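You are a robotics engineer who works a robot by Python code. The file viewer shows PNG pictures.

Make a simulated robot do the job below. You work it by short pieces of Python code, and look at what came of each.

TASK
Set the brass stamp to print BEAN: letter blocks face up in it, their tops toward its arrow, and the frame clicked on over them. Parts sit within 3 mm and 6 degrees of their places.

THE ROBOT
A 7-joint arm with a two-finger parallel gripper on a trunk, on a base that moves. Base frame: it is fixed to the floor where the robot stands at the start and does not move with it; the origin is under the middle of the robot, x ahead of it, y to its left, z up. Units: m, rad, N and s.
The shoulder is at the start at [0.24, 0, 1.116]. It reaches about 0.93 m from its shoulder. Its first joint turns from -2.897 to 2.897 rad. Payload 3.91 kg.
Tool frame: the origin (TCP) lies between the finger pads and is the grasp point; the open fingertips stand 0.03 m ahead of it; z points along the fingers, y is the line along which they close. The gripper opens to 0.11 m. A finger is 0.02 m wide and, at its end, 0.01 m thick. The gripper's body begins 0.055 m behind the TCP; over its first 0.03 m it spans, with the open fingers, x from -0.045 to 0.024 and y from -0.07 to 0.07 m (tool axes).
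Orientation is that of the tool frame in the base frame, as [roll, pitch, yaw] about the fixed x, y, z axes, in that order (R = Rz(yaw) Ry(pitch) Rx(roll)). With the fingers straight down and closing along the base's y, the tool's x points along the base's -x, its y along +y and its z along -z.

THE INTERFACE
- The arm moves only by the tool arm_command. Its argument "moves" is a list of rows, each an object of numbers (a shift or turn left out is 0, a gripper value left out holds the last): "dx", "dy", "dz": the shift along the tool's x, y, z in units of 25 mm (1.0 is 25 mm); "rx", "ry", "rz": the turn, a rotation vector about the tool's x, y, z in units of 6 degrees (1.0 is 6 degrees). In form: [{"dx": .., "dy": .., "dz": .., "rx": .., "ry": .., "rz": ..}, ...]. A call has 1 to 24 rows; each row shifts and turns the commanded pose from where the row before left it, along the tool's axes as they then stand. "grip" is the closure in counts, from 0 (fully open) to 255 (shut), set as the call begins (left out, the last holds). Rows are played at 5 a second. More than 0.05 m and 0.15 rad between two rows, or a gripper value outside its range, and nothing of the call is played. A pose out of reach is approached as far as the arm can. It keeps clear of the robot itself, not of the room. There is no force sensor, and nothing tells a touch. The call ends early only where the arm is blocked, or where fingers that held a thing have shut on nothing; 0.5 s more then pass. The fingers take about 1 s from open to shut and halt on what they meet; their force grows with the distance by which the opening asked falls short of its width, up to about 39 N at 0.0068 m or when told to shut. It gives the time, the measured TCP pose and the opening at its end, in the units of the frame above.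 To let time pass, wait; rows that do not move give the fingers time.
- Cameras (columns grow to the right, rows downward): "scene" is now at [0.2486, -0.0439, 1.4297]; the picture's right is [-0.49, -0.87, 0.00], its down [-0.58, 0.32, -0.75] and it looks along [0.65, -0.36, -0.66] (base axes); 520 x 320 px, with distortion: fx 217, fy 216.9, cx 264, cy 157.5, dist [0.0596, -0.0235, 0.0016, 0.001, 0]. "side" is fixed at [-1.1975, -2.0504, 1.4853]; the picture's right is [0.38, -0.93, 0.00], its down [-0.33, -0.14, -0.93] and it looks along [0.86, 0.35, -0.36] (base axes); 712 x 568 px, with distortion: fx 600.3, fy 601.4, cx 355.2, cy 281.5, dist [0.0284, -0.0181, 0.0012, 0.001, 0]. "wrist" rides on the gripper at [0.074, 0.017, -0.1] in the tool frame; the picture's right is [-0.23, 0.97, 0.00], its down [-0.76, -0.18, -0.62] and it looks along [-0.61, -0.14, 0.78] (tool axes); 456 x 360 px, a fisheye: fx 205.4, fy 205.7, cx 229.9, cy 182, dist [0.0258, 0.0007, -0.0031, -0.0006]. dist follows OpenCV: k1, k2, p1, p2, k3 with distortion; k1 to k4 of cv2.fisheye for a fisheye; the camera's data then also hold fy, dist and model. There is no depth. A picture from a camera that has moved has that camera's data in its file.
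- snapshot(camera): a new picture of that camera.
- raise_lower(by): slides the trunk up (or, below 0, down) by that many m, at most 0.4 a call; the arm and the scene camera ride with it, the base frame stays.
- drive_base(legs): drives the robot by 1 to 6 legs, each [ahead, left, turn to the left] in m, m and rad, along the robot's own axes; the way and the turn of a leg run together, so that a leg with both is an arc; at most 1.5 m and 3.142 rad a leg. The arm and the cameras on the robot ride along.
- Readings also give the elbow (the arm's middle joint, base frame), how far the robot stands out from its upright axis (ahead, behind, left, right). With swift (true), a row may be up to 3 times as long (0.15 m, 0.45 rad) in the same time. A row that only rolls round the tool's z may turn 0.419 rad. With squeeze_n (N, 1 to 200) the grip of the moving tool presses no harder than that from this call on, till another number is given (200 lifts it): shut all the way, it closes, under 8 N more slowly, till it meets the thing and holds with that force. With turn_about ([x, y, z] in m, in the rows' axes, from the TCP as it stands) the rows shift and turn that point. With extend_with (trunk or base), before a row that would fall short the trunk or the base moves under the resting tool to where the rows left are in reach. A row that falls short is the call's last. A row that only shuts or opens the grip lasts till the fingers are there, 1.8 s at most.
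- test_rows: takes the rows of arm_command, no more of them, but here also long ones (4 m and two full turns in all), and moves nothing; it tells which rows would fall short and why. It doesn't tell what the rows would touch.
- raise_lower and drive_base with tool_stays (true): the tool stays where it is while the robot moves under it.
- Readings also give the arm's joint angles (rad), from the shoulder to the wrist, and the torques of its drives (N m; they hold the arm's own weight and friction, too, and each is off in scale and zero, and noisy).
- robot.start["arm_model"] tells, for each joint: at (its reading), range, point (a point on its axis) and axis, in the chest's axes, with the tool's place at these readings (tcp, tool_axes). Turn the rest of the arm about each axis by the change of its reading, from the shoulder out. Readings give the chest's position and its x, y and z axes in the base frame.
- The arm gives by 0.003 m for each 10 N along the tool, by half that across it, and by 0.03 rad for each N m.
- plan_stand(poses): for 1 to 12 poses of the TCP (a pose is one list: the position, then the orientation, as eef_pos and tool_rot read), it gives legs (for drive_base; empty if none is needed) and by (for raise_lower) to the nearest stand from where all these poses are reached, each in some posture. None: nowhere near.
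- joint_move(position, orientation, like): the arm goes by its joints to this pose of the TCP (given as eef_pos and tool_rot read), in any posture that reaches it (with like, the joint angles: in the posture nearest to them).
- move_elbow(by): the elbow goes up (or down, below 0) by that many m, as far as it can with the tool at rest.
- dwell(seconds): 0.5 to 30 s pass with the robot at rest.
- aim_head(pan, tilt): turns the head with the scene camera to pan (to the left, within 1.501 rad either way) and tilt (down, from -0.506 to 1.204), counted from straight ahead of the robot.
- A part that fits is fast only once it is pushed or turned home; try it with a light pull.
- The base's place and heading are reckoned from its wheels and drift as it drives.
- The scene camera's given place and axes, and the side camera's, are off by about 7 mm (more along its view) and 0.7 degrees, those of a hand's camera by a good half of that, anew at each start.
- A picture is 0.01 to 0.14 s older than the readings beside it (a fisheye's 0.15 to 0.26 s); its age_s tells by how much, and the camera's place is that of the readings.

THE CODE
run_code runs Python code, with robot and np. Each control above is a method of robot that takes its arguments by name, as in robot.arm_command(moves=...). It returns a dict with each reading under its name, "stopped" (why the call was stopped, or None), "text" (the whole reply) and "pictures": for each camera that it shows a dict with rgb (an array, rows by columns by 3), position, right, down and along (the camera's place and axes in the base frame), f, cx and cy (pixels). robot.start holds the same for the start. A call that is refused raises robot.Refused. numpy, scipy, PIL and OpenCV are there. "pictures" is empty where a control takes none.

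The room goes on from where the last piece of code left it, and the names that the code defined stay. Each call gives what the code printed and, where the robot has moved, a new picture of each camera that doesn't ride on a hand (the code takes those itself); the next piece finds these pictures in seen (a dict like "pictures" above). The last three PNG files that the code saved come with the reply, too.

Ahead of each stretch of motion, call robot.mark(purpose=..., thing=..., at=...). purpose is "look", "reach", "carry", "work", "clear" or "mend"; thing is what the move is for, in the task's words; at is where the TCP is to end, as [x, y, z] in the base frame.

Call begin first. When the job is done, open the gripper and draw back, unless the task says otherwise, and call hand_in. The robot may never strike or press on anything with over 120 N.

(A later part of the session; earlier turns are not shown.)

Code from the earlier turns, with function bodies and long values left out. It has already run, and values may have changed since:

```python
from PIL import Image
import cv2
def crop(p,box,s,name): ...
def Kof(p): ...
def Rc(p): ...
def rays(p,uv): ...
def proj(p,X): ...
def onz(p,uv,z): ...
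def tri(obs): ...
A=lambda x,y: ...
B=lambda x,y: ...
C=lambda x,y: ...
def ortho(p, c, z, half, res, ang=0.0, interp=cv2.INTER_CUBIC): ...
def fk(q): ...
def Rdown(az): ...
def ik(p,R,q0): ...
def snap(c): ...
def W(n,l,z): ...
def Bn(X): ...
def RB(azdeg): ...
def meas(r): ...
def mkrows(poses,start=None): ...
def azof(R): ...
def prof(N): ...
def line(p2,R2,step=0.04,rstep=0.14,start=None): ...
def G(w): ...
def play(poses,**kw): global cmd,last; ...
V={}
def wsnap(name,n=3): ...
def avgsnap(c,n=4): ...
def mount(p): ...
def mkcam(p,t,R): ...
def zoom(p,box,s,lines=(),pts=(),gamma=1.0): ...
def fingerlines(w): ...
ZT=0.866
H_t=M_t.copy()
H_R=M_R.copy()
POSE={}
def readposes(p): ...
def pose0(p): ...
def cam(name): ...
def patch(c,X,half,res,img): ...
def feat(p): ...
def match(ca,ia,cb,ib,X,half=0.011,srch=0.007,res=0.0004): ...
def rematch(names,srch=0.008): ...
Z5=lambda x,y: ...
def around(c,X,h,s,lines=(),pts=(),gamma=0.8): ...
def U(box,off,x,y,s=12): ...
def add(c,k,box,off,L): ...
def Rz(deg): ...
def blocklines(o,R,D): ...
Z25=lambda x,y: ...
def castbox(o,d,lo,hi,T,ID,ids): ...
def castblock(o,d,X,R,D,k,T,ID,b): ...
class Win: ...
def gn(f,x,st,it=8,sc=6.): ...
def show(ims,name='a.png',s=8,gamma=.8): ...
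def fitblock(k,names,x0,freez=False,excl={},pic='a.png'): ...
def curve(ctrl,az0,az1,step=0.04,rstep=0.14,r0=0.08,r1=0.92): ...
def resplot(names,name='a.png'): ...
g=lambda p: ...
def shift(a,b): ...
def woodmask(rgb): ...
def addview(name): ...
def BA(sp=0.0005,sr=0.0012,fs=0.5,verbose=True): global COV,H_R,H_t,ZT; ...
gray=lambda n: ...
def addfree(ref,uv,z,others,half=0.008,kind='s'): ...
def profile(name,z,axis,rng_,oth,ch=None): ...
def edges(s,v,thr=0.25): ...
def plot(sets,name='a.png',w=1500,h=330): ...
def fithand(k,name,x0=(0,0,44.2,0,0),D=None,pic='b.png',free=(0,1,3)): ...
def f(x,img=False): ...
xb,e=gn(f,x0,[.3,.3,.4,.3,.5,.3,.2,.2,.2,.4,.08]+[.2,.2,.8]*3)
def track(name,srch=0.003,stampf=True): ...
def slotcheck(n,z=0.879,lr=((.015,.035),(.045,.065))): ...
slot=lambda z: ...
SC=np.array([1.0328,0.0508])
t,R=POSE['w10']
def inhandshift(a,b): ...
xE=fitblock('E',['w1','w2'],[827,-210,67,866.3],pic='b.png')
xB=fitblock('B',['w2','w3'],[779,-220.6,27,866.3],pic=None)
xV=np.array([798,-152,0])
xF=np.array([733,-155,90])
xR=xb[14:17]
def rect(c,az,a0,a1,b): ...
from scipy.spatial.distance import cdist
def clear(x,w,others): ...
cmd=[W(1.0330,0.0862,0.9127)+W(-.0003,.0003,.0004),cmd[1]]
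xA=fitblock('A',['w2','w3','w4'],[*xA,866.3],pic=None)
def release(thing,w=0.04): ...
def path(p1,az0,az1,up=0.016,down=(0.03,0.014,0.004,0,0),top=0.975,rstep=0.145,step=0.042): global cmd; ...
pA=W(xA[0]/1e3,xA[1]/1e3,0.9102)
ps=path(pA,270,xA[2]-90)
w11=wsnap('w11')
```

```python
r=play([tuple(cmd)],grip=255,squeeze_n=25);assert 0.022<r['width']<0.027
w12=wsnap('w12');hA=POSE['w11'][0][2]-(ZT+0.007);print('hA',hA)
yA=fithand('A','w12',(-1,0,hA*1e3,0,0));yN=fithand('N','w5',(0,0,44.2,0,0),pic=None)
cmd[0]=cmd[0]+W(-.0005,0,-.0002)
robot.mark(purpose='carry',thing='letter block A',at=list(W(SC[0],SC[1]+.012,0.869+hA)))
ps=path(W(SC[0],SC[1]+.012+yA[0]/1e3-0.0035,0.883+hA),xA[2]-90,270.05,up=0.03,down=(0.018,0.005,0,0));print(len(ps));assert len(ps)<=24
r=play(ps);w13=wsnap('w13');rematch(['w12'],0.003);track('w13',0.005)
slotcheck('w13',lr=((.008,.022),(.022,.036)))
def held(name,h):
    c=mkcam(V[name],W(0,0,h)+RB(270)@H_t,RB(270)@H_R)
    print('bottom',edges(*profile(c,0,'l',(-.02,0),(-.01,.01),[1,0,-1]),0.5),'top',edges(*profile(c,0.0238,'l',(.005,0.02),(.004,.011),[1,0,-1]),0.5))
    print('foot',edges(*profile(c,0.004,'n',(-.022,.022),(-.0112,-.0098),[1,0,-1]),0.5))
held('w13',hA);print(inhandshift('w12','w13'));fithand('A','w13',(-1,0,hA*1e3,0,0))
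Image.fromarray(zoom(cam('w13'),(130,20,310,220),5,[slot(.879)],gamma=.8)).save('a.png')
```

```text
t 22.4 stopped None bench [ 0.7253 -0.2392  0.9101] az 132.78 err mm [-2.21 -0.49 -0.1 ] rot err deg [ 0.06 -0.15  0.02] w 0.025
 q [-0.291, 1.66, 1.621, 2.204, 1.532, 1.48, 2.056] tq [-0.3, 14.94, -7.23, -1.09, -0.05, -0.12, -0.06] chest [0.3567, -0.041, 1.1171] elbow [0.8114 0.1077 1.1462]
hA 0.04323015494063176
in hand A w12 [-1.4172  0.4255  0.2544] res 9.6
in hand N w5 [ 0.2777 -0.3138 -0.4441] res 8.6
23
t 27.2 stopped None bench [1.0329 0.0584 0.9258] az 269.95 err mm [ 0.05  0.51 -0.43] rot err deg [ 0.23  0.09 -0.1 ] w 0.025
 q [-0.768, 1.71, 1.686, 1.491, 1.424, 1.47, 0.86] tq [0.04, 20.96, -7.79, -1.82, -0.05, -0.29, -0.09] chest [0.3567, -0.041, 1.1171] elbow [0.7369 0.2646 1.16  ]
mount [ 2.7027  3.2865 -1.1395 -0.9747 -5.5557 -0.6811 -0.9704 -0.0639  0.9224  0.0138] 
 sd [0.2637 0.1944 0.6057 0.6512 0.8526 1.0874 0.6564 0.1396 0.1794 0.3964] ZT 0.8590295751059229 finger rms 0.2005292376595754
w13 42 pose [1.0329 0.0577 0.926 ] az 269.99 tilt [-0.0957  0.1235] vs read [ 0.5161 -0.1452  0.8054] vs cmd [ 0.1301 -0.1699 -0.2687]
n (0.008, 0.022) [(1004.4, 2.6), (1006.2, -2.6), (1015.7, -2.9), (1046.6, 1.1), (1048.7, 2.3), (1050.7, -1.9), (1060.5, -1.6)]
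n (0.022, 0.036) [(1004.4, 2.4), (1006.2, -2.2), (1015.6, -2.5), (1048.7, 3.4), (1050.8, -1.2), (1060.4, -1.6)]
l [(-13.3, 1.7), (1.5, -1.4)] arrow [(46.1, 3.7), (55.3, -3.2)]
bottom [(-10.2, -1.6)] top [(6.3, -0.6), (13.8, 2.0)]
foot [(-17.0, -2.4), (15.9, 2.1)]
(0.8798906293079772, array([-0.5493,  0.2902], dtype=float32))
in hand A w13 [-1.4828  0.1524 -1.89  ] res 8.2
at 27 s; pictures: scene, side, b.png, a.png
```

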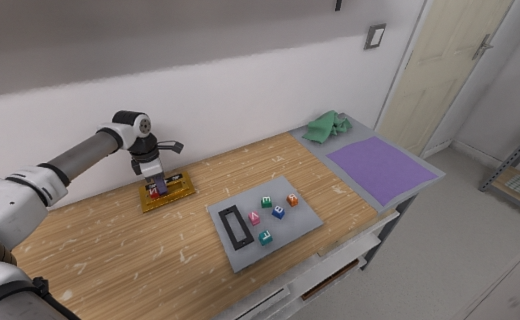

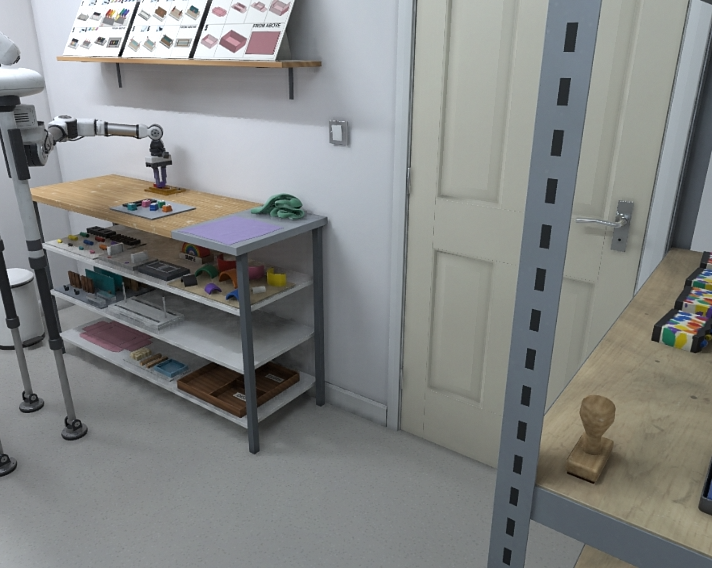

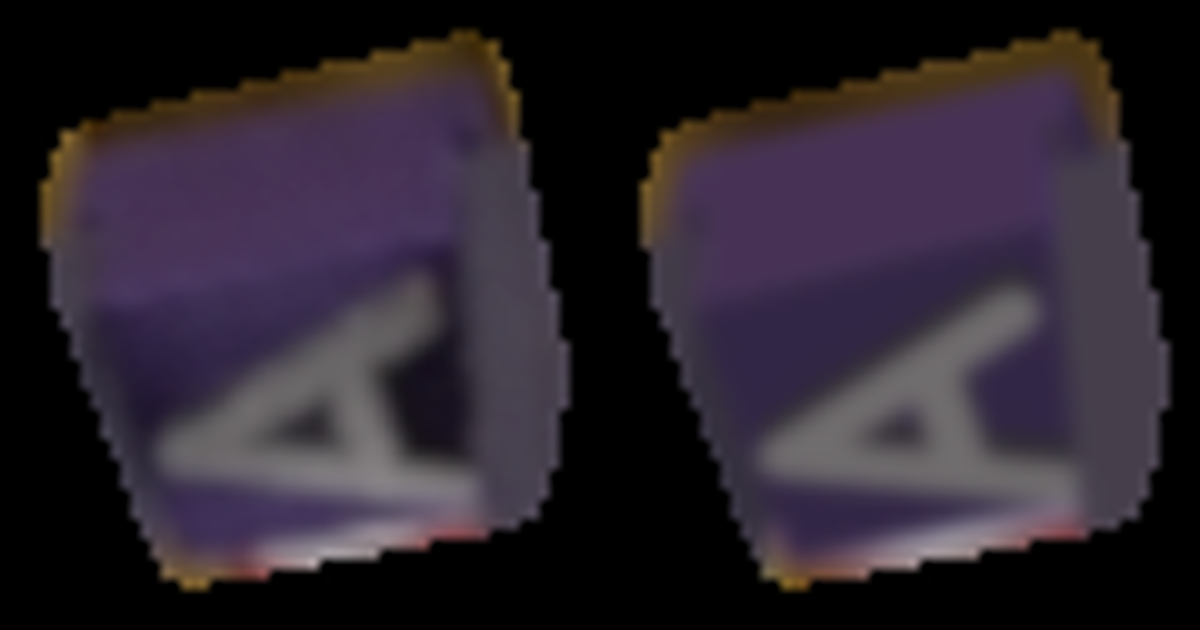

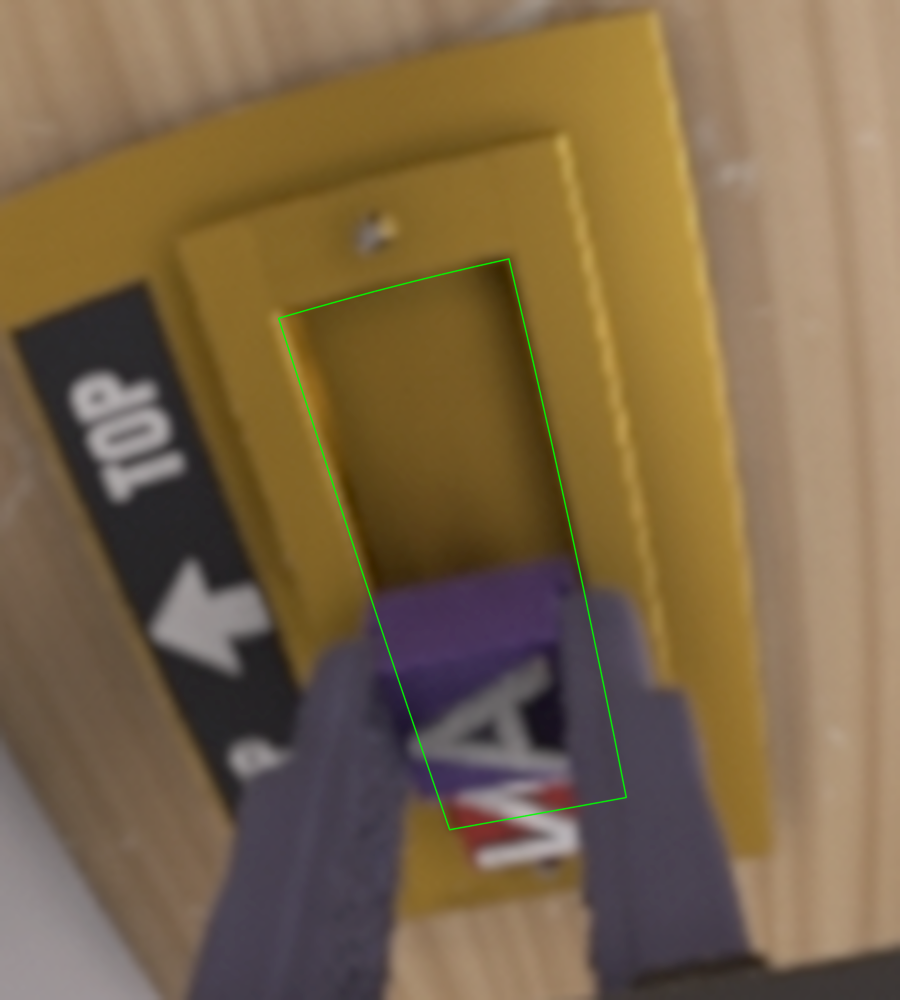

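```python
SC=np.array([1.0324,0.0507]);cmd=list(POSE['w13']);R=cmd[1];b=Bn(cmd[0]);zf=0.8686+hA
ps=[(W(b[0]-0.0001,b[1]+0.0038*k,z),R) for k,z in zip((.15,.5,.85,1,1,1),(0.9245,0.9208,0.9165,0.9135,zf,zf))]
r=play(ps);w14=wsnap('w14');track('w14')
slotcheck('w14',lr=((.008,.022),(.022,.036)));t,R=POSE['w14'];print('block bottom',Bn(t+R@[-.0014,.0003,hA]));print(inhandshift('w13','w14'))
for n in('w13','w14'):print(n,edges(*profile(n,0.8926,'l',(.07,.11),(1.028,1.04),[1,-1,0]),0.4))
Image.fromarray(np.hstack([zoom(cam(n),(170,100,290,210),7,gamma=.7) for n in('w13','w14')])).save('a.png')
```

```text
t 28.6 stopped None bench [1.0316 0.0615 0.911 ] az 269.95 err mm [-1.22 -0.02 -0.83] rot err deg [-0.01 -0.   -0.04] w 0.025
 q [-0.773, 1.693, 1.703, 1.492, 1.44, 1.452, 0.866] tq [0.06, 20.95, -8.18, -2.68, -0.09, 0.05, 0.01] chest [0.3566, -0.041, 1.1171] elbow [0.74   0.2638 1.1563]
mount [ 2.694   3.2738 -1.1299 -0.916  -5.4753 -0.8939 -1.0345 -0.0622  0.9194  0.0188] 
 sd [0.2612 0.1917 0.6041 0.6407 0.832  1.0614 0.6538 0.1395 0.1789 0.3963] ZT 0.8589654730244541 finger rms 0.20167519522777766
w14 38 pose [1.0325 0.0617 0.9119] az 269.95 tilt [-0.0918  0.1114] vs read [ 0.4245 -0.081   0.3525] vs cmd [-0.3692  0.2164  0.0967]
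n (0.008, 0.022) [(1004.4, 2.8), (1006.1, -2.8), (1015.7, -2.9), (1046.4, 1.4), (1048.8, 2.2), (1050.5, -2.1), (1060.3, -1.5)]
n (0.022, 0.036) [(1004.4, 2.7), (1006.1, -2.7), (1015.5, -2.9), (1048.8, 2.8), (1050.6, -1.2), (1060.5, -1.5)]
l [(-13.2, 1.5), (1.3, -1.8)] arrow [(46.2, 3.9), (55.4, -3.6)]
block bottom [1.0321 0.0632 0.8687]
(0.9881764174013968, array([0.1386, 0.0192], dtype=float32))
w13 [(83.3, 0.5), (92.9, -1.0), (97.7, 0.4)]
w14 [(75.3, 1.1), (79.0, -1.4), (84.4, 0.5), (93.7, -0.8), (98.7, 0.4)]
at 29 s; pictures: scene, side, a.png
```

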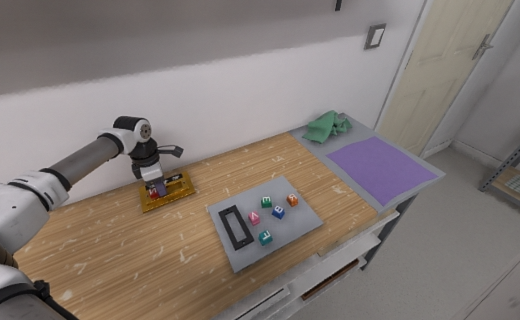

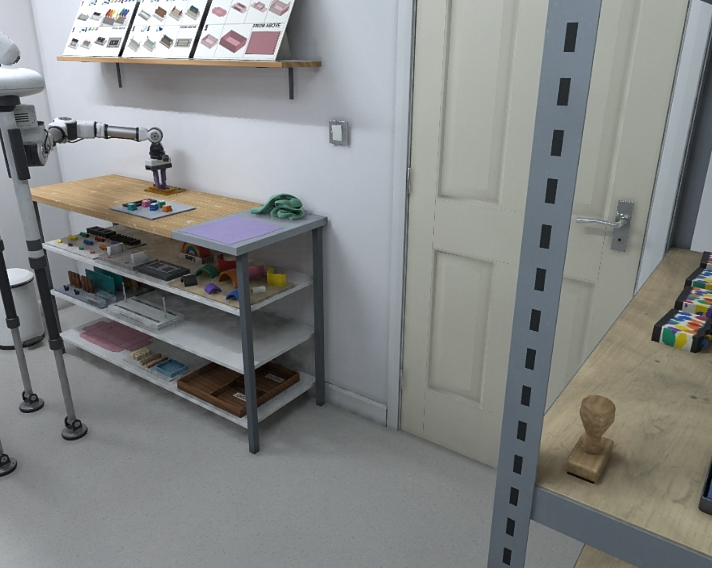

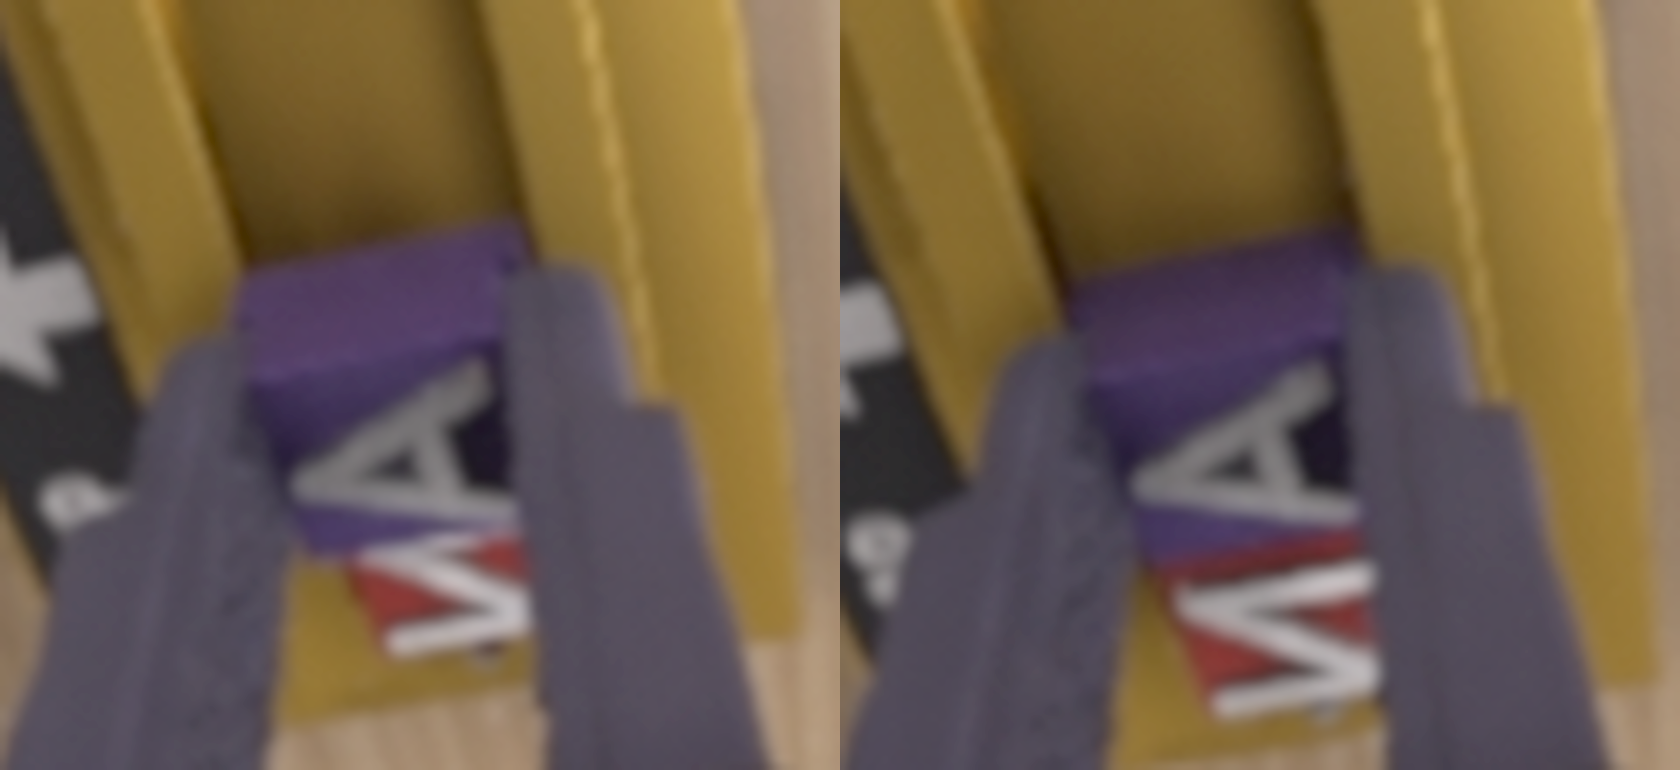

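```python
xE=fitblock('E',['w1','w2'],[*xE,866.2],pic=None)
ex=np.zeros((360,456),bool);ex[197:]=True
xE2=fitblock('E',['w2','w11'],[*xE,866.2],excl={'w11':ex},pic='b.png');assert np.abs(xE2-xE).max()<3
xE=xE2;pE=W(xE[0]/1e3+.0005,xE[1]/1e3,0.9102);azE=xE[2]+270;ps=path(pE,270,azE);print(len(ps),robot.test_rows(moves=mkrows(ps))['text'])
release('letter block A')
robot.mark(purpose='reach',thing='letter block E',at=list(pE))
r=play(ps);w15=wsnap('w15');track('w15',0.005,False)
xE2=fitblock('E',['w15'],[*xE,ZT*1e3+7]);crop(w15,(0,0,456,360),2.5,'c.png')
```

```text
E ['w1', 'w2'] [ 826.5153 -207.6515   68.7539] res 3.8
E ['w2', 'w11'] [ 826.7812 -207.3772   69.0701] res 5.7
17 every row is in reach
t 29.4 stopped None bench [1.0316 0.0615 0.9109] az 269.95 err mm [-1.22 -0.02 -0.93] rot err deg [-0.01 -0.   -0.04] w 0.0401
 q [-0.773, 1.693, 1.703, 1.492, 1.44, 1.452, 0.866] tq [-0.21, 21.39, -7.95, -1.9, -0.07, -0.17, -0.08] chest [0.3567, -0.041, 1.1171] elbow [0.74   0.2638 1.1563]
t 32.9 stopped None bench [ 0.8245 -0.2077  0.9096] az 338.77 err mm [-2.77 -0.33 -0.6 ] rot err deg [ 0.12 -0.11 -0.3 ] w 0.0401
 q [-0.382, 1.861, 1.768, 2.012, 1.386, 1.276, -1.204] tq [-0.11, 16.53, -7.25, -2.19, 0.05, -0.25, -0.08] chest [0.3567, -0.041, 1.1173] elbow [0.7926 0.1418 1.2117]
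mount [ 2.7473  3.3595 -1.3089 -0.5827 -5.1682 -0.1902 -1.129  -0.0528  0.9751  0.0203] 
 sd [0.2276 0.1695 0.5669 0.5813 0.7437 0.9381 0.6112 0.139  0.167  0.3963] ZT 0.8588710414512178 finger rms 0.19485263452056456
w15 35 pose [ 0.8253 -0.207   0.911 ] az 338.62 tilt [0.1647 0.1699] vs read [0.2904 0.4864 0.8028] vs cmd [-1.9594  0.4138  0.838 ]
E ['w15'] [ 825.9708 -207.1292   69.7082] res 10.9
at 33 s; pictures: scene, side, b.png, a.png, c.png
```

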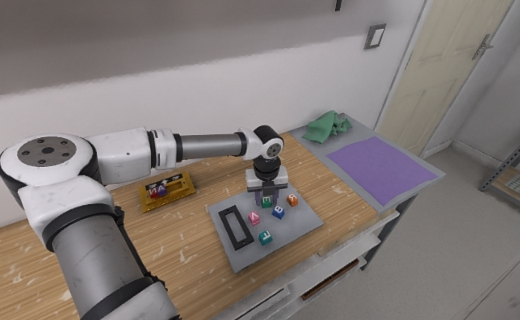

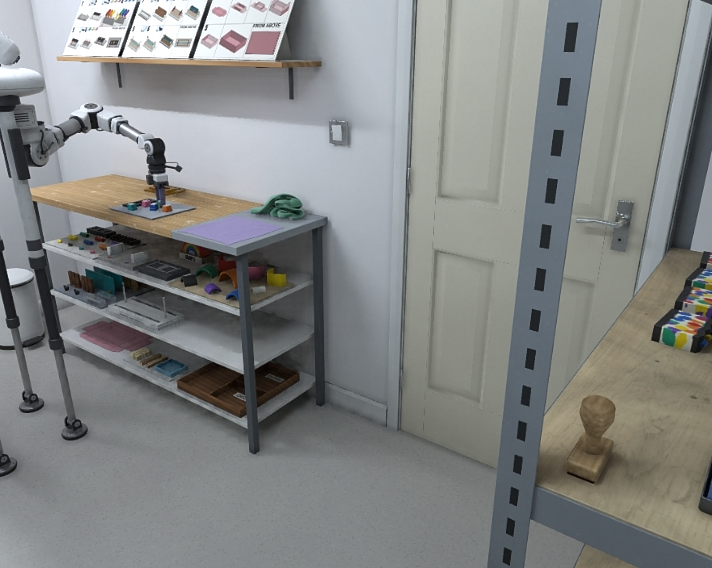

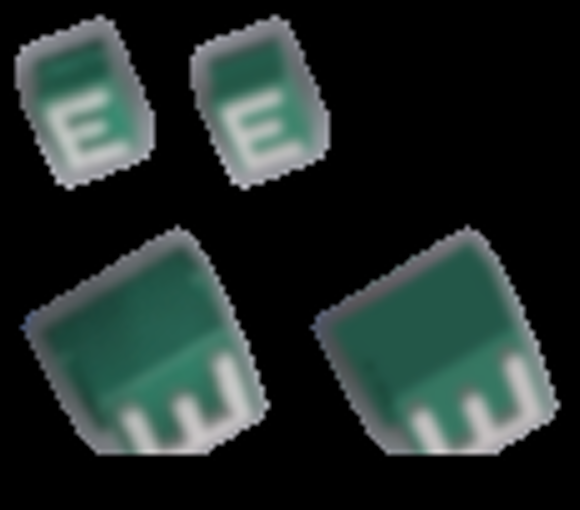

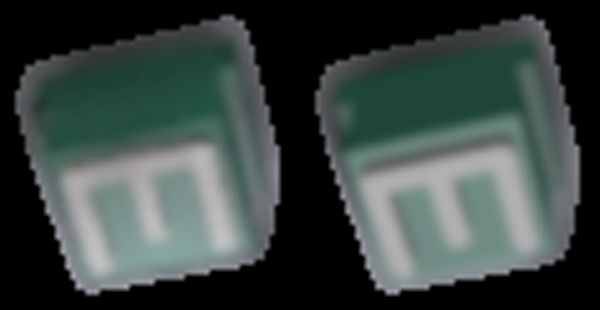

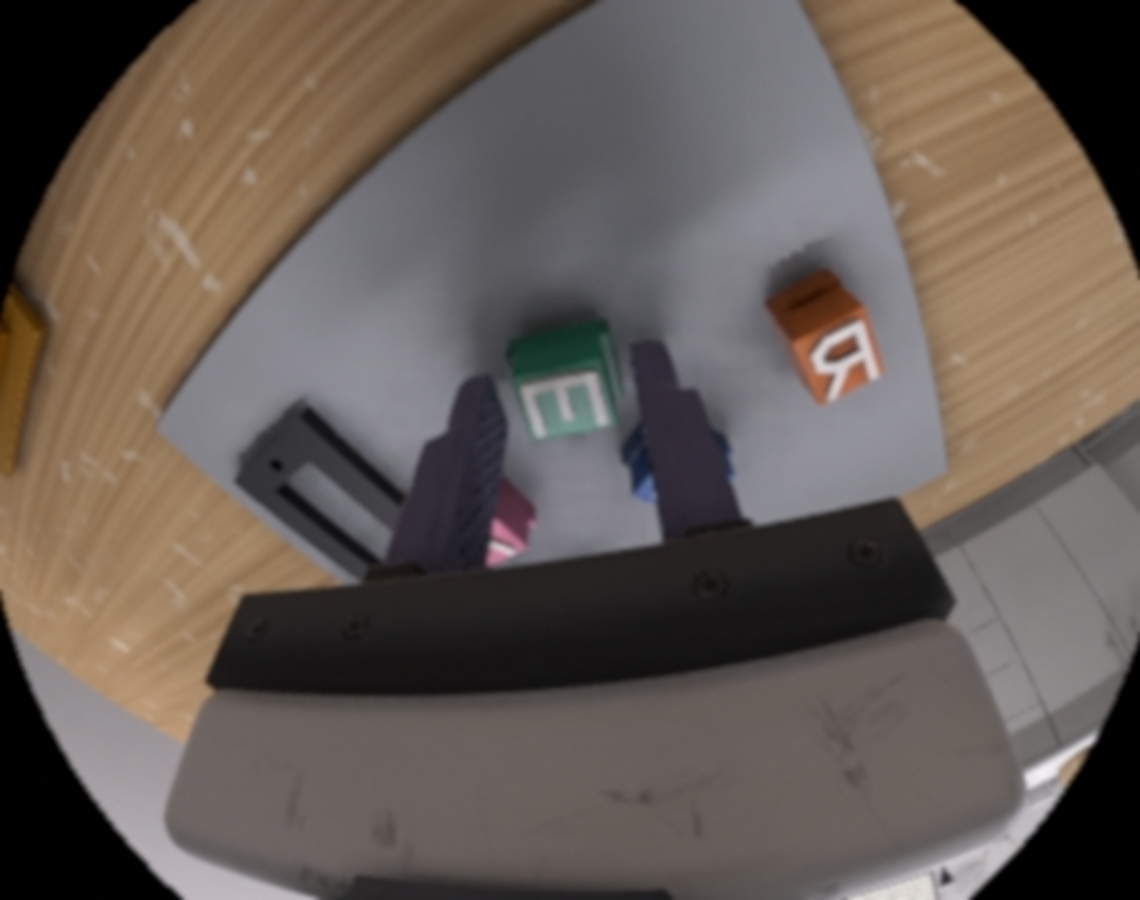

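```python
r=play([tuple(cmd)],grip=255,squeeze_n=25);assert 0.022<r['width']<0.027
w16=wsnap('w16');hE=POSE['w15'][0][2]-(ZT+0.007);print('hE',hE)
yE=fithand('E','w16',(1,0,hE*1e3,0,0));V.pop('w16')
cmd[0]=cmd[0]+W(-.0002,0,0)
robot.mark(purpose='carry',thing='letter block E',at=list(W(SC[0],SC[1]-.012,0.869+hE)))
ps=path(W(SC[0]+.0003,SC[1]-.012+yE[0]/1e3-0.003,0.883+hE),azE,270.1,up=0.03,down=(0.018,0.005,0,0));print(len(ps))
r=play(ps);w17=wsnap('w17');track('w17',0.005)
slotcheck('w17',lr=((.005,.012),(.012,.02)))
def held(name,h,ch=[1,0,-1]):
    c=mkcam(V[name],W(0,0,h)+RB(270)@H_t,RB(270)@H_R)
    print('bottom',edges(*profile(c,0,'l',(-.02,0),(-.01,.01),ch),0.5),'top',edges(*profile(c,0.0238,'l',(.005,0.02),(.004,.011),ch),0.5))
    print('foot',edges(*profile(c,0.004,'n',(-.022,.022),(-.0125,-.011),ch),0.5))
held('w17',hE);fithand('E','w17',(1,0,hE*1e3,0,0))
Image.fromarray(zoom(cam('w17'),(130,40,310,240),5,[slot(.879)],gamma=.8)).save('a.png')
```

```text
t 34.1 stopped None bench [ 0.8246 -0.208   0.9083] az 339.17 err mm [-2.7  -0.62 -1.9 ] rot err deg [ 0.26 -0.22  0.1 ] w 0.0251
 q [-0.384, 1.862, 1.768, 2.012, 1.386, 1.276, -1.211] tq [0.53, 16.51, -7.69, -3.21, -0.02, -0.16, -0.12] chest [0.3567, -0.041, 1.1173] elbow [0.7901 0.1396 1.2131]
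hE 0.04516698157553567
in hand E w16 [ 0.1909  0.003  -1.8171] res 15.4
16
t 37.5 stopped None bench [1.0318 0.036  0.9275] az 270.07 err mm [-0.95  0.06 -0.67] rot err deg [ 0.34 -0.15 -0.03] w 0.0251
 q [-0.733, 1.71, 1.681, 1.496, 1.428, 1.475, 0.817] tq [0.33, 21.27, -8.08, -1.85, 0.0, -0.22, -0.08] chest [0.3567, -0.041, 1.1173] elbow [0.7455 0.2545 1.1646]
mount [ 2.7221  3.3545 -1.3118 -0.5868 -5.0022 -0.2119 -1.2474 -0.0537  0.9729  0.0224] 
 sd [0.2246 0.1666 0.5656 0.5658 0.7204 0.9143 0.6089 0.1389 0.1666 0.3964] ZT 0.8587526139894287 finger rms 0.19471357982176987
w17 51 pose [1.0325 0.0361 0.9287] az 270.04 tilt [0.1621 0.2938] vs read [0.1989 0.303  0.9433] vs cmd [-0.163   0.1688  0.5454]
n (0.005, 0.012) [(1004.2, 2.6), (1006.1, -2.4), (1015.5, -2.4), (1048.6, 3.6), (1050.7, -1.1), (1060.4, -1.5)]
n (0.012, 0.02) [(1004.3, 2.2), (1006.2, -2.1), (1015.5, -2.3), (1048.6, 3.5), (1060.3, -1.2)]
l [(-15.8, -1.7), (-14.0, 2.6), (1.0, -1.4)] arrow [(46.1, 3.1), (54.7, -2.8)]
bottom [(-11.7, -1.5)] top [(13.9, 0.7), (19.4, -0.5)]
foot [(-16.9, -2.5), (16.0, 1.9)]
in hand E w17 [-0.426  -0.5361  0.2977] res 8.0
at 38 s; pictures: scene, side, b.png, a.png
```

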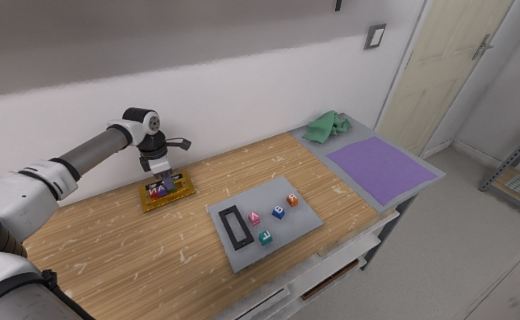

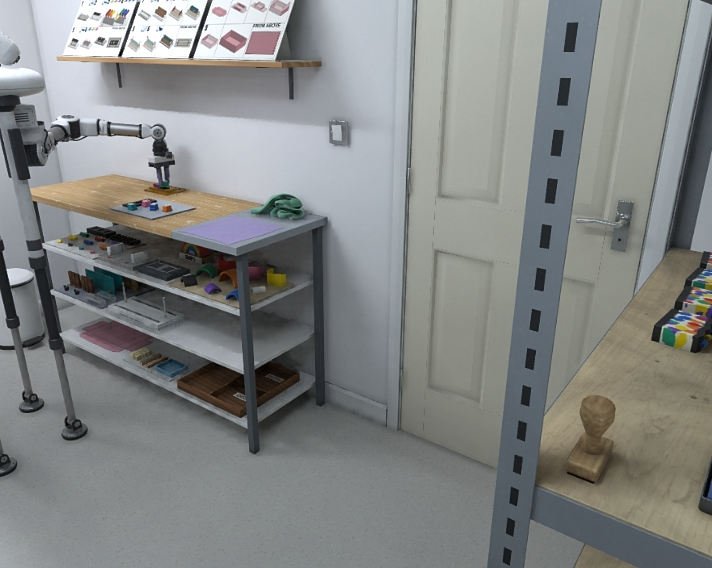

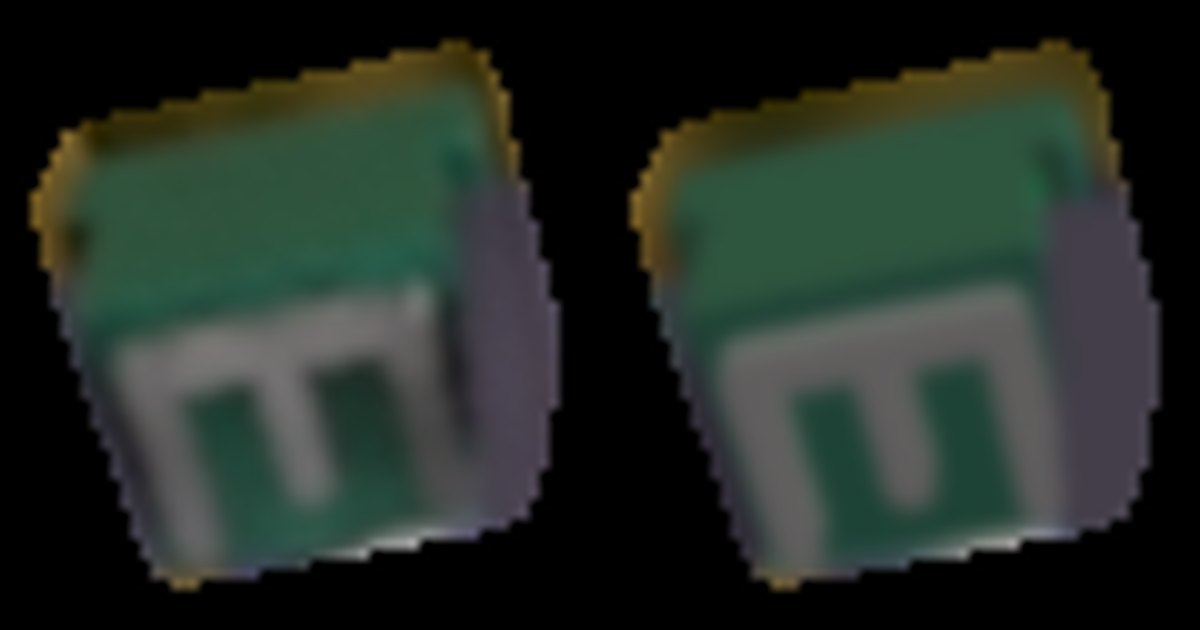

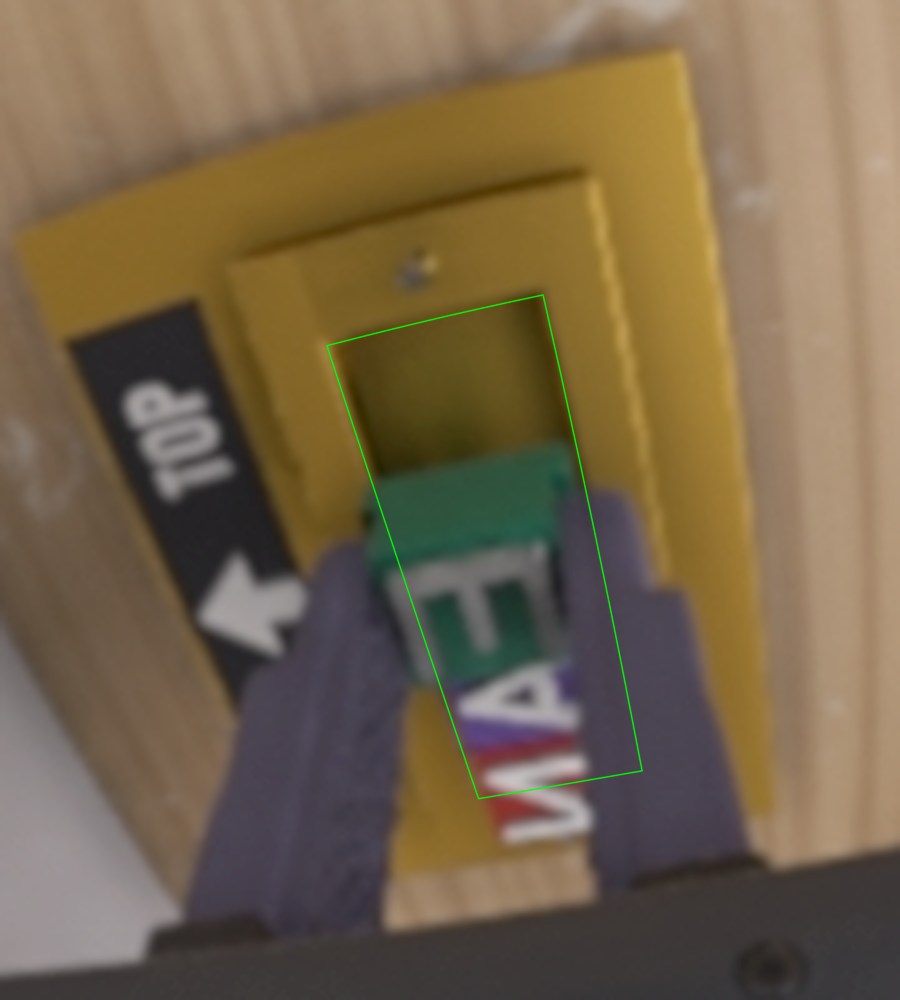

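```python
V['w16']=w16;rematch(['w16'],0.004);BA(verbose=False);hE=POSE['w16'][0][2]-(ZT+0.007);print('hE',hE);held('w17',hE);assert 0.0432<hE<0.0455
xo=0.0002+(0.0452-hE)*0.45
SC=np.array([1.0323,0.0505]);cmd=list(POSE['w17']);R=RB(270.05);b=Bn(cmd[0]);zf=0.8685+hE;dl=0.0392+xo-b[1];print(dl)
ps=[(W(1.0327,b[1]+dl*k,z),R) for k,z in zip((.15,.5,.85,1,1,1,1),(0.9265,0.9228,0.919,0.9155,zf+.001,zf,zf))]
r=play(ps);w18=wsnap('w18');track('w18')
slotcheck('w18',lr=((.005,.012),(.012,.02)));t,R=POSE['w18'];print('block bottom',Bn(t+R@[xo,.0003,hE]));print(inhandshift('w17','w18'))
Image.fromarray(np.hstack([zoom(cam(n),(170,90,290,225),7,gamma=.7) for n in('w17','w18')])).save('a.png')
```

```text
mount [ 2.7352  3.3209 -1.2901 -0.4751 -5.091  -0.2657 -1.3711 -0.0511  0.9718  0.0188] 
 sd [0.2082 0.1545 0.5485 0.5243 0.6803 0.8521 0.5882 0.1386 0.161  0.3963] ZT 0.8586289347473216 finger rms 0.1910020596293876
hE 0.043010364611839935
bottom [(-12.7, -1.5)] top [(12.1, 0.8)]
foot [(-16.9, -2.7), (16.4, 2.2)]
Traceback (most recent call last):
  File "code32", line 2, in <module>
    V['w16']=w16;rematch(['w16'],0.004);BA(verbose=False);hE=POSE['w16'][0][2]-(ZT+0.007);print('hE',hE);held('w17',hE);assert 0.0432<hE<0.0455
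                                                                                                                               ^^^^^^^^^^^^^^^^
AssertionError
at 38 s; pictures: none, as the robot has not moved
```

```python
rematch(['w15','w16'],0.003);BA()
for n in('w4','w5','w11','w12','w15','w16'):print(n,(POSE[n][0][2]-ZT-0.007)*1e3)
for k,n in(('N','w9'),('A','w13'),('E','w17')):fithand(k,n,(0,0,44,0,0),free=(0,1,2,3),pic=None)
t,R=POSE['w16'];print('E in w16 tool frame',R.T@(W(826.4,-207.3,ZT*1e3+7)/1e3-t)*1e3)
Image.fromarray(np.hstack([zoom(cam(n),(190,115,270,190),7,gamma=.7) for n in('w9','w16','w17')])).save('a.png')
```

```text
mount [ 2.7284  3.324  -1.2754 -0.4435 -5.0769 -0.2793 -1.3966 -0.0513  0.9689  0.0237] 
 sd [0.2081 0.1541 0.5484 0.5215 0.6788 0.8531 0.5879 0.1386 0.161  0.3963] ZT 0.8586033924641534 finger rms 0.19114161775716473
w1 81 med 0.23 [-1.24  0.35 -0.12  0.87 -1.57  1.1 ] [ 0.6336 -0.3025  1.1896] 179.85
w2 68 med 0.15 [-1.52  0.24 -0.76  0.95  1.2  -5.24] [ 0.7842 -0.2719  1.0497] 240.81
w3 60 med 0.10 [ 0.1  -0.17 -0.6   0.09 -0.33  3.75] [ 0.8731 -0.2591  0.9714] 278.94
w4 36 med 0.05 [ 0.25 -0.38 -0.64  1.25  0.47  1.39] [ 0.8784 -0.2548  0.9096] 278.77
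w5 36 med 0.07 [-0.16 -0.48 -0.73  0.58 -0.05  1.72] [ 0.8779 -0.2549  0.9095] 278.73
w6 58 med 0.11 [-1.26 -3.3  -0.34 -1.86  0.93 -0.91] [ 0.9934 -0.022   0.9647] 271.96
w7 48 med 0.07 [-0.59  1.22 -0.1  -1.51  0.39 -0.74] [1.0333 0.0899 0.9452] 270.06
w8 48 med 0.06 [-0.65  0.59 -0.15 -0.45 -0.29 -0.9 ] [1.0335 0.0891 0.9451] 270.05
w9 41 med 0.05 [-0.44 -0.59  0.04  0.23  0.4  -0.13] [1.0334 0.0858 0.9245] 270.06
w10 37 med 0.07 [-0.14  0.12  0.48  0.12 -0.03  0.52] [1.032  0.0867 0.9136] 270.09
w11 16 med 0.08 [ 0.24 -0.09 -0.92  0.2   0.27 -0.48] [ 0.7255 -0.2387  0.9091] 132.73
w12 16 med 0.10 [ 0.33 -0.17 -0.69 -0.19 -0.02 -0.13] [ 0.7255 -0.2387  0.9091] 132.75
w13 46 med 0.07 [ 0.3  -0.32  0.58 -0.58 -0.    0.52] [1.0328 0.0576 0.9257] 270.01
w14 39 med 0.06 [ 0.31 -0.27  0.16 -0.24 -0.49 -0.15] [1.0324 0.0616 0.9117] 269.96
w15 37 med 0.11 [ 0.38  0.23  0.62 -0.19 -0.47 -1.46] [ 0.8253 -0.2071  0.9109] 338.63
w17 51 med 0.07 [ 0.25  0.21  0.93 -0.36  0.22 -0.16] [1.0325 0.036  0.9287] 270.04
w16 35 med 0.10 [ 0.21  0.78  0.24  0.48  0.04 -0.72] [ 0.8254 -0.2065  0.9086] 339.09
w4 44.032687170875505
w5 43.935299225808414
w11 43.467432338413666
w12 43.48927828300454
w15 45.25353854148263
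w16 43.04631416557004
in hand N w9 [ 1.7498  0.2351 41.6841 -0.2108] res 8.6
in hand A w13 [-1.6188  0.1261 43.597  -2.0877] res 8.2
in hand E w17 [ 0.7601 -0.2028 43.0929 -0.1168] res 8.2
E in w16 tool frame [ 1.0874  0.5669 43.0477]
at 38 s; pictures: a.png
```

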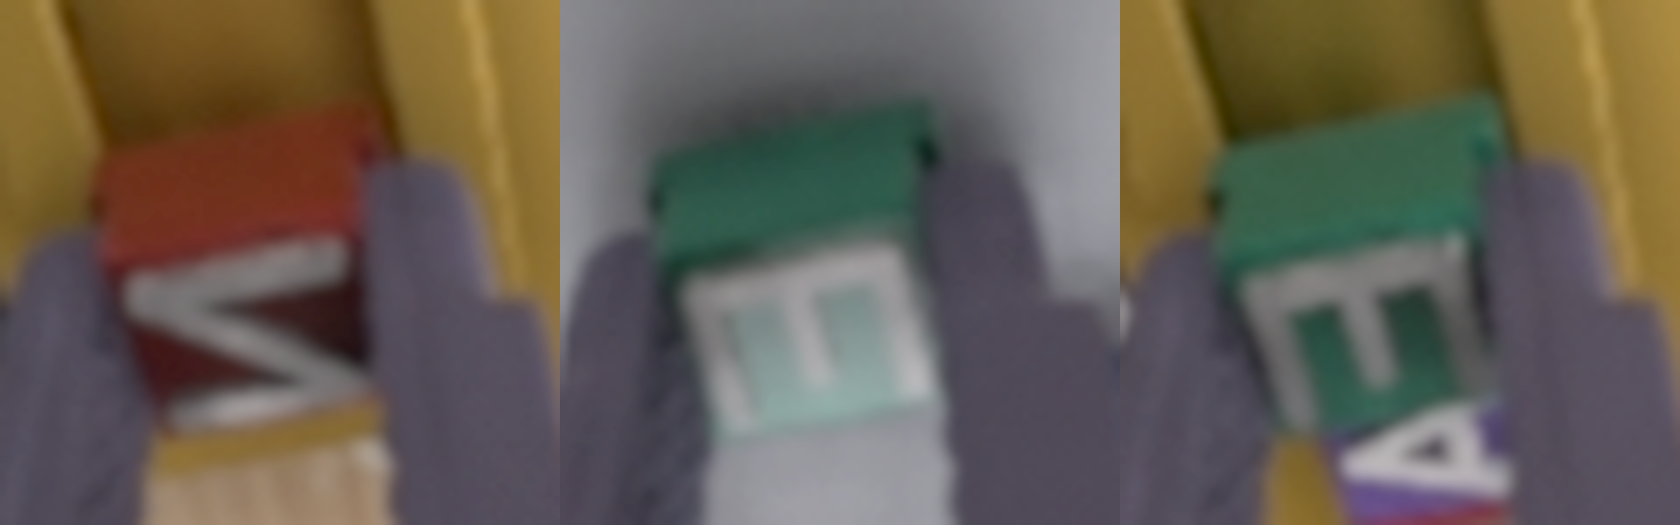

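```python
hE=0.0431;xo=0.001
SC=np.array([1.0323,0.0505]);cmd=list(POSE['w17']);R=RB(270.05);b=Bn(cmd[0]);zf=0.8685+hE;dl=0.0392+xo-b[1];print(dl)
ps=[(W(1.0327,b[1]+dl*k,z),R) for k,z in zip((.15,.5,.85,1,1,1,1),(0.9262,0.9222,0.918,0.9143,zf+.0005,zf,zf))]
r=play(ps);w18=wsnap('w18');track('w18')
slotcheck('w18',lr=((.005,.012),(.012,.02)));t,R=POSE['w18'];print('block bottom',Bn(t+R@[xo,.0003,hE]));print(inhandshift('w17','w18'))
Image.fromarray(np.hstack([zoom(cam(n),(170,90,290,225),7,gamma=.7) for n in('w17','w18')])).save('a.png')
```

```text
0.004179927222142783
t 39.0 stopped None bench [1.0324 0.0396 0.9111] az 270.01 err mm [-0.27 -0.6  -0.5 ] rot err deg [-0.23  0.21 -0.04] w 0.0251
 q [-0.74, 1.686, 1.698, 1.494, 1.442, 1.452, 0.826] tq [0.18, 21.55, -8.01, -1.98, -0.04, -0.04, -0.01] chest [0.3566, -0.041, 1.1174] elbow [0.7431 0.2563 1.1547]
mount [ 2.7452  3.3514 -1.2906 -0.3503 -5.1287 -0.1543 -1.3593 -0.0501  0.9759  0.0238] 
 sd [0.2066 0.1521 0.5475 0.5139 0.6675 0.8334 0.5865 0.1386 0.1607 0.3963] ZT 0.858640701912782 finger rms 0.19124850404110802
w18 47 pose [1.0322 0.0398 0.9109] az 270.09 tilt [-0.1005 -0.2338] vs read [-0.315  -0.1141 -0.1873] vs cmd [-0.4549 -0.4335 -0.6633]
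n (0.005, 0.012) [(1004.4, 3.1), (1006.1, -3.1), (1015.7, -2.9), (1048.8, 3.1), (1050.8, -0.9), (1060.3, -1.3)]
n (0.012, 0.02) [(1004.4, 2.7), (1006.2, -2.4), (1015.6, -2.9), (1048.7, 3.4), (1060.6, -1.1)]
l [(-15.6, -1.7), (-14.0, 2.7), (1.2, -1.4)] arrow [(45.9, 3.3), (54.6, -2.4)]
block bottom [1.0319 0.0386 0.8678]
(0.7606644692100297, array([-0.036 , -0.2512], dtype=float32))
at 39 s; pictures: scene, side, a.png
```

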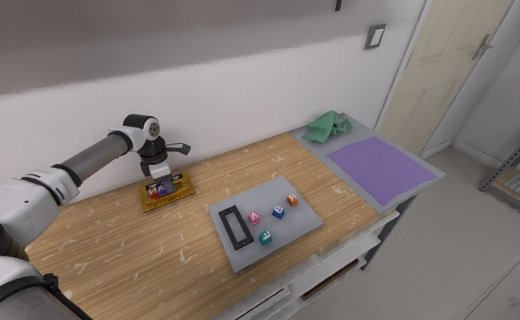

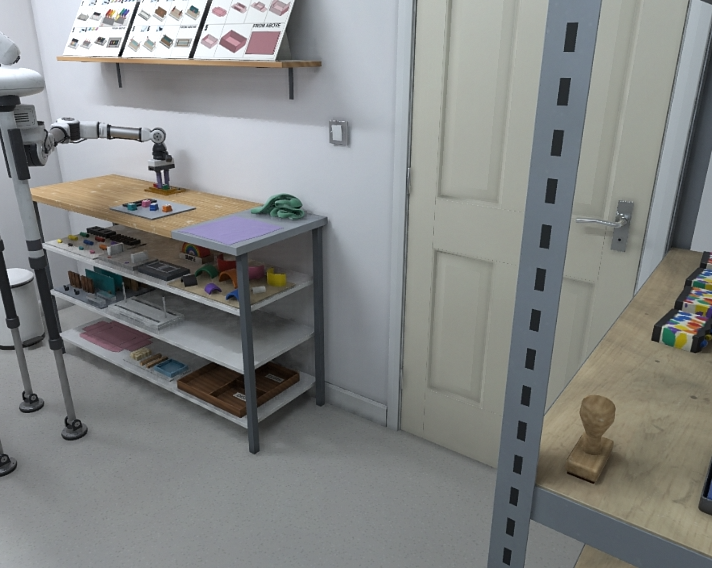

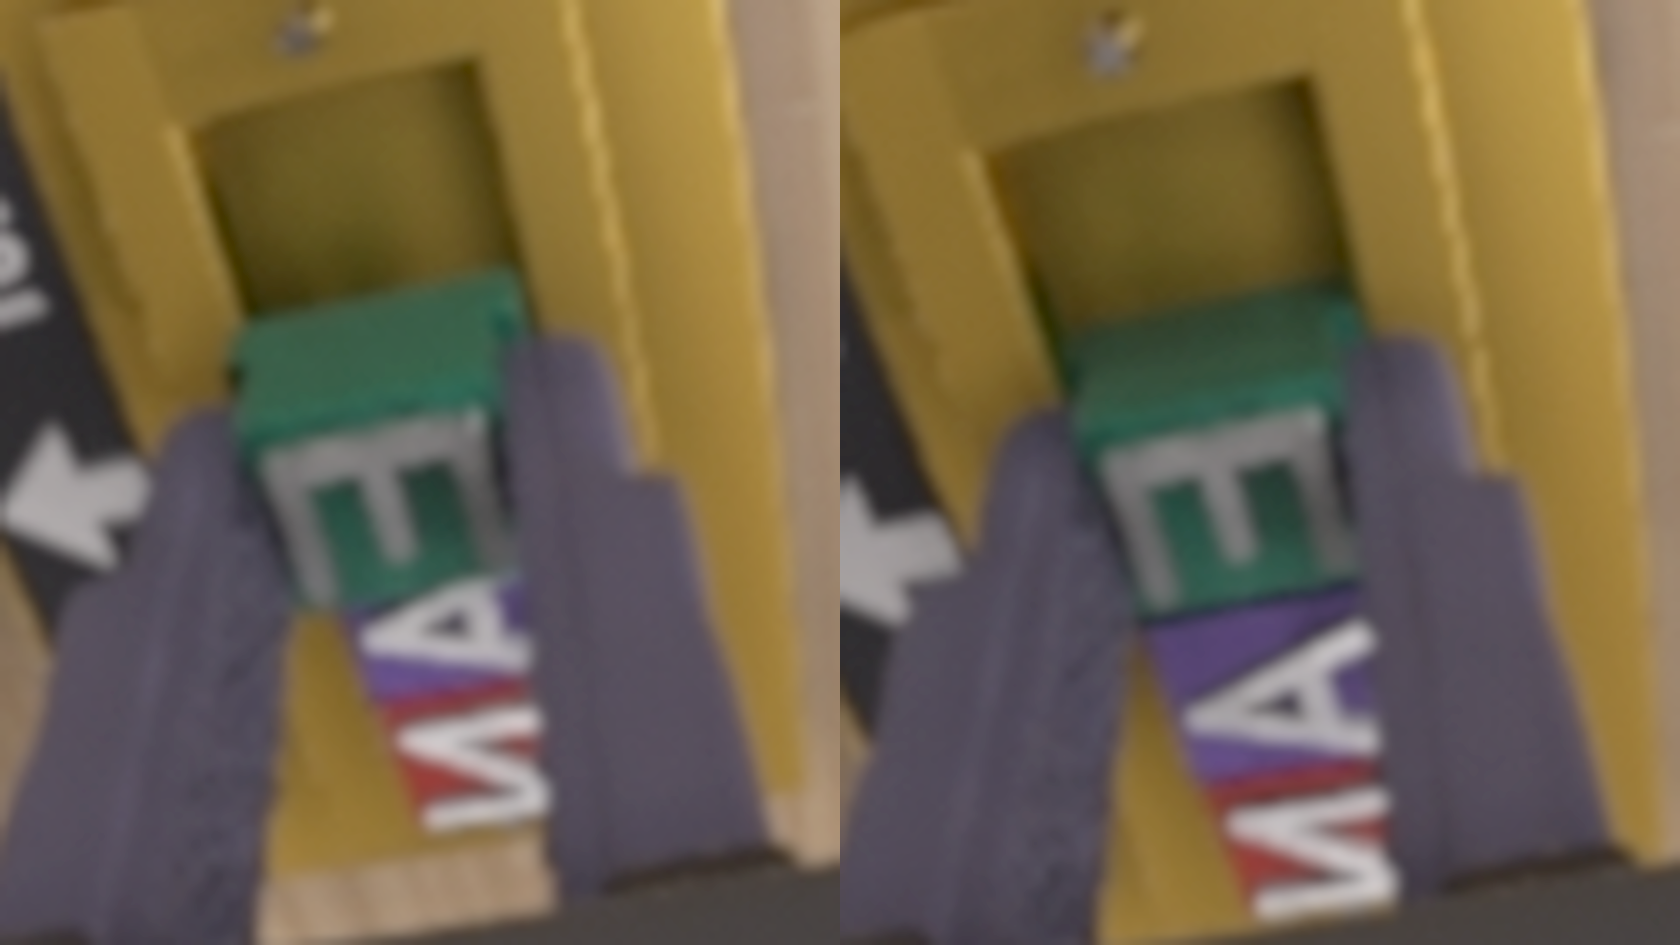

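```python
xB=fitblock('B',['w2','w3'],[*xB,ZT*1e3+7],pic=None)
cmd[0]=cmd[0]+W(-.0004,-.0002,-.0002)
pB=W(xB[0]/1e3+.0009,xB[1]/1e3,0.9097);azB=xB[2]+270;ps=path(pB,270,azB);print(len(ps),robot.test_rows(moves=mkrows(ps))['text'])
release('letter block E')
robot.mark(purpose='reach',thing='letter block B',at=list(pB))
r=play(ps);w19=wsnap('w19');track('w19',0.005,False)
xB2=fitblock('B',['w19'],[*xB,ZT*1e3+7]);crop(w19,(0,0,456,360),2.5,'c.png')
```

```text
B ['w2', 'w3'] [ 778.377  -220.8637   27.6858] res 4.9
17 every row is in reach
t 39.8 stopped None bench [1.0324 0.0396 0.9111] az 270.01 err mm [ 0.13 -0.4  -0.3 ] rot err deg [-0.23  0.21 -0.04] w 0.0399
 q [-0.74, 1.686, 1.698, 1.496, 1.442, 1.452, 0.826] tq [0.16, 21.58, -7.97, -2.22, -0.07, -0.17, -0.05] chest [0.3567, -0.041, 1.1173] elbow [0.7431 0.2563 1.1547]
t 43.3 stopped None bench [ 0.7781 -0.2203  0.9098] az 297.45 err mm [-1.2   0.52  0.1 ] rot err deg [-0.43  0.07 -0.23] w 0.0399
 q [-0.358, 1.833, 1.728, 2.115, 1.421, 1.297, -0.627] tq [0.07, 15.51, -7.64, -2.25, 0.03, -0.25, -0.04] chest [0.3567, -0.0411, 1.1173] elbow [0.7935 0.1319 1.2027]
mount [ 2.6937  3.4662 -1.2681  0.2149 -4.924   0.0782 -1.6595 -0.0534  0.9698  0.0242] 
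 sd [0.198  0.1465 0.5423 0.4853 0.6332 0.7876 0.576  0.1384 0.1587 0.3963] ZT 0.8583405231759442 finger rms 0.19354545968041723
w19 18 pose [ 0.7784 -0.2202  0.9122] az 297.38 tilt [ 0.0248 -0.4449] vs read [ 0.0332 -0.1343  2.3906] vs cmd [-0.8381  0.6317  2.5195]
B ['w19'] [ 778.2792 -220.7652   26.8584] res 7.4
at 43 s; pictures: scene, side, a.png, c.png
```

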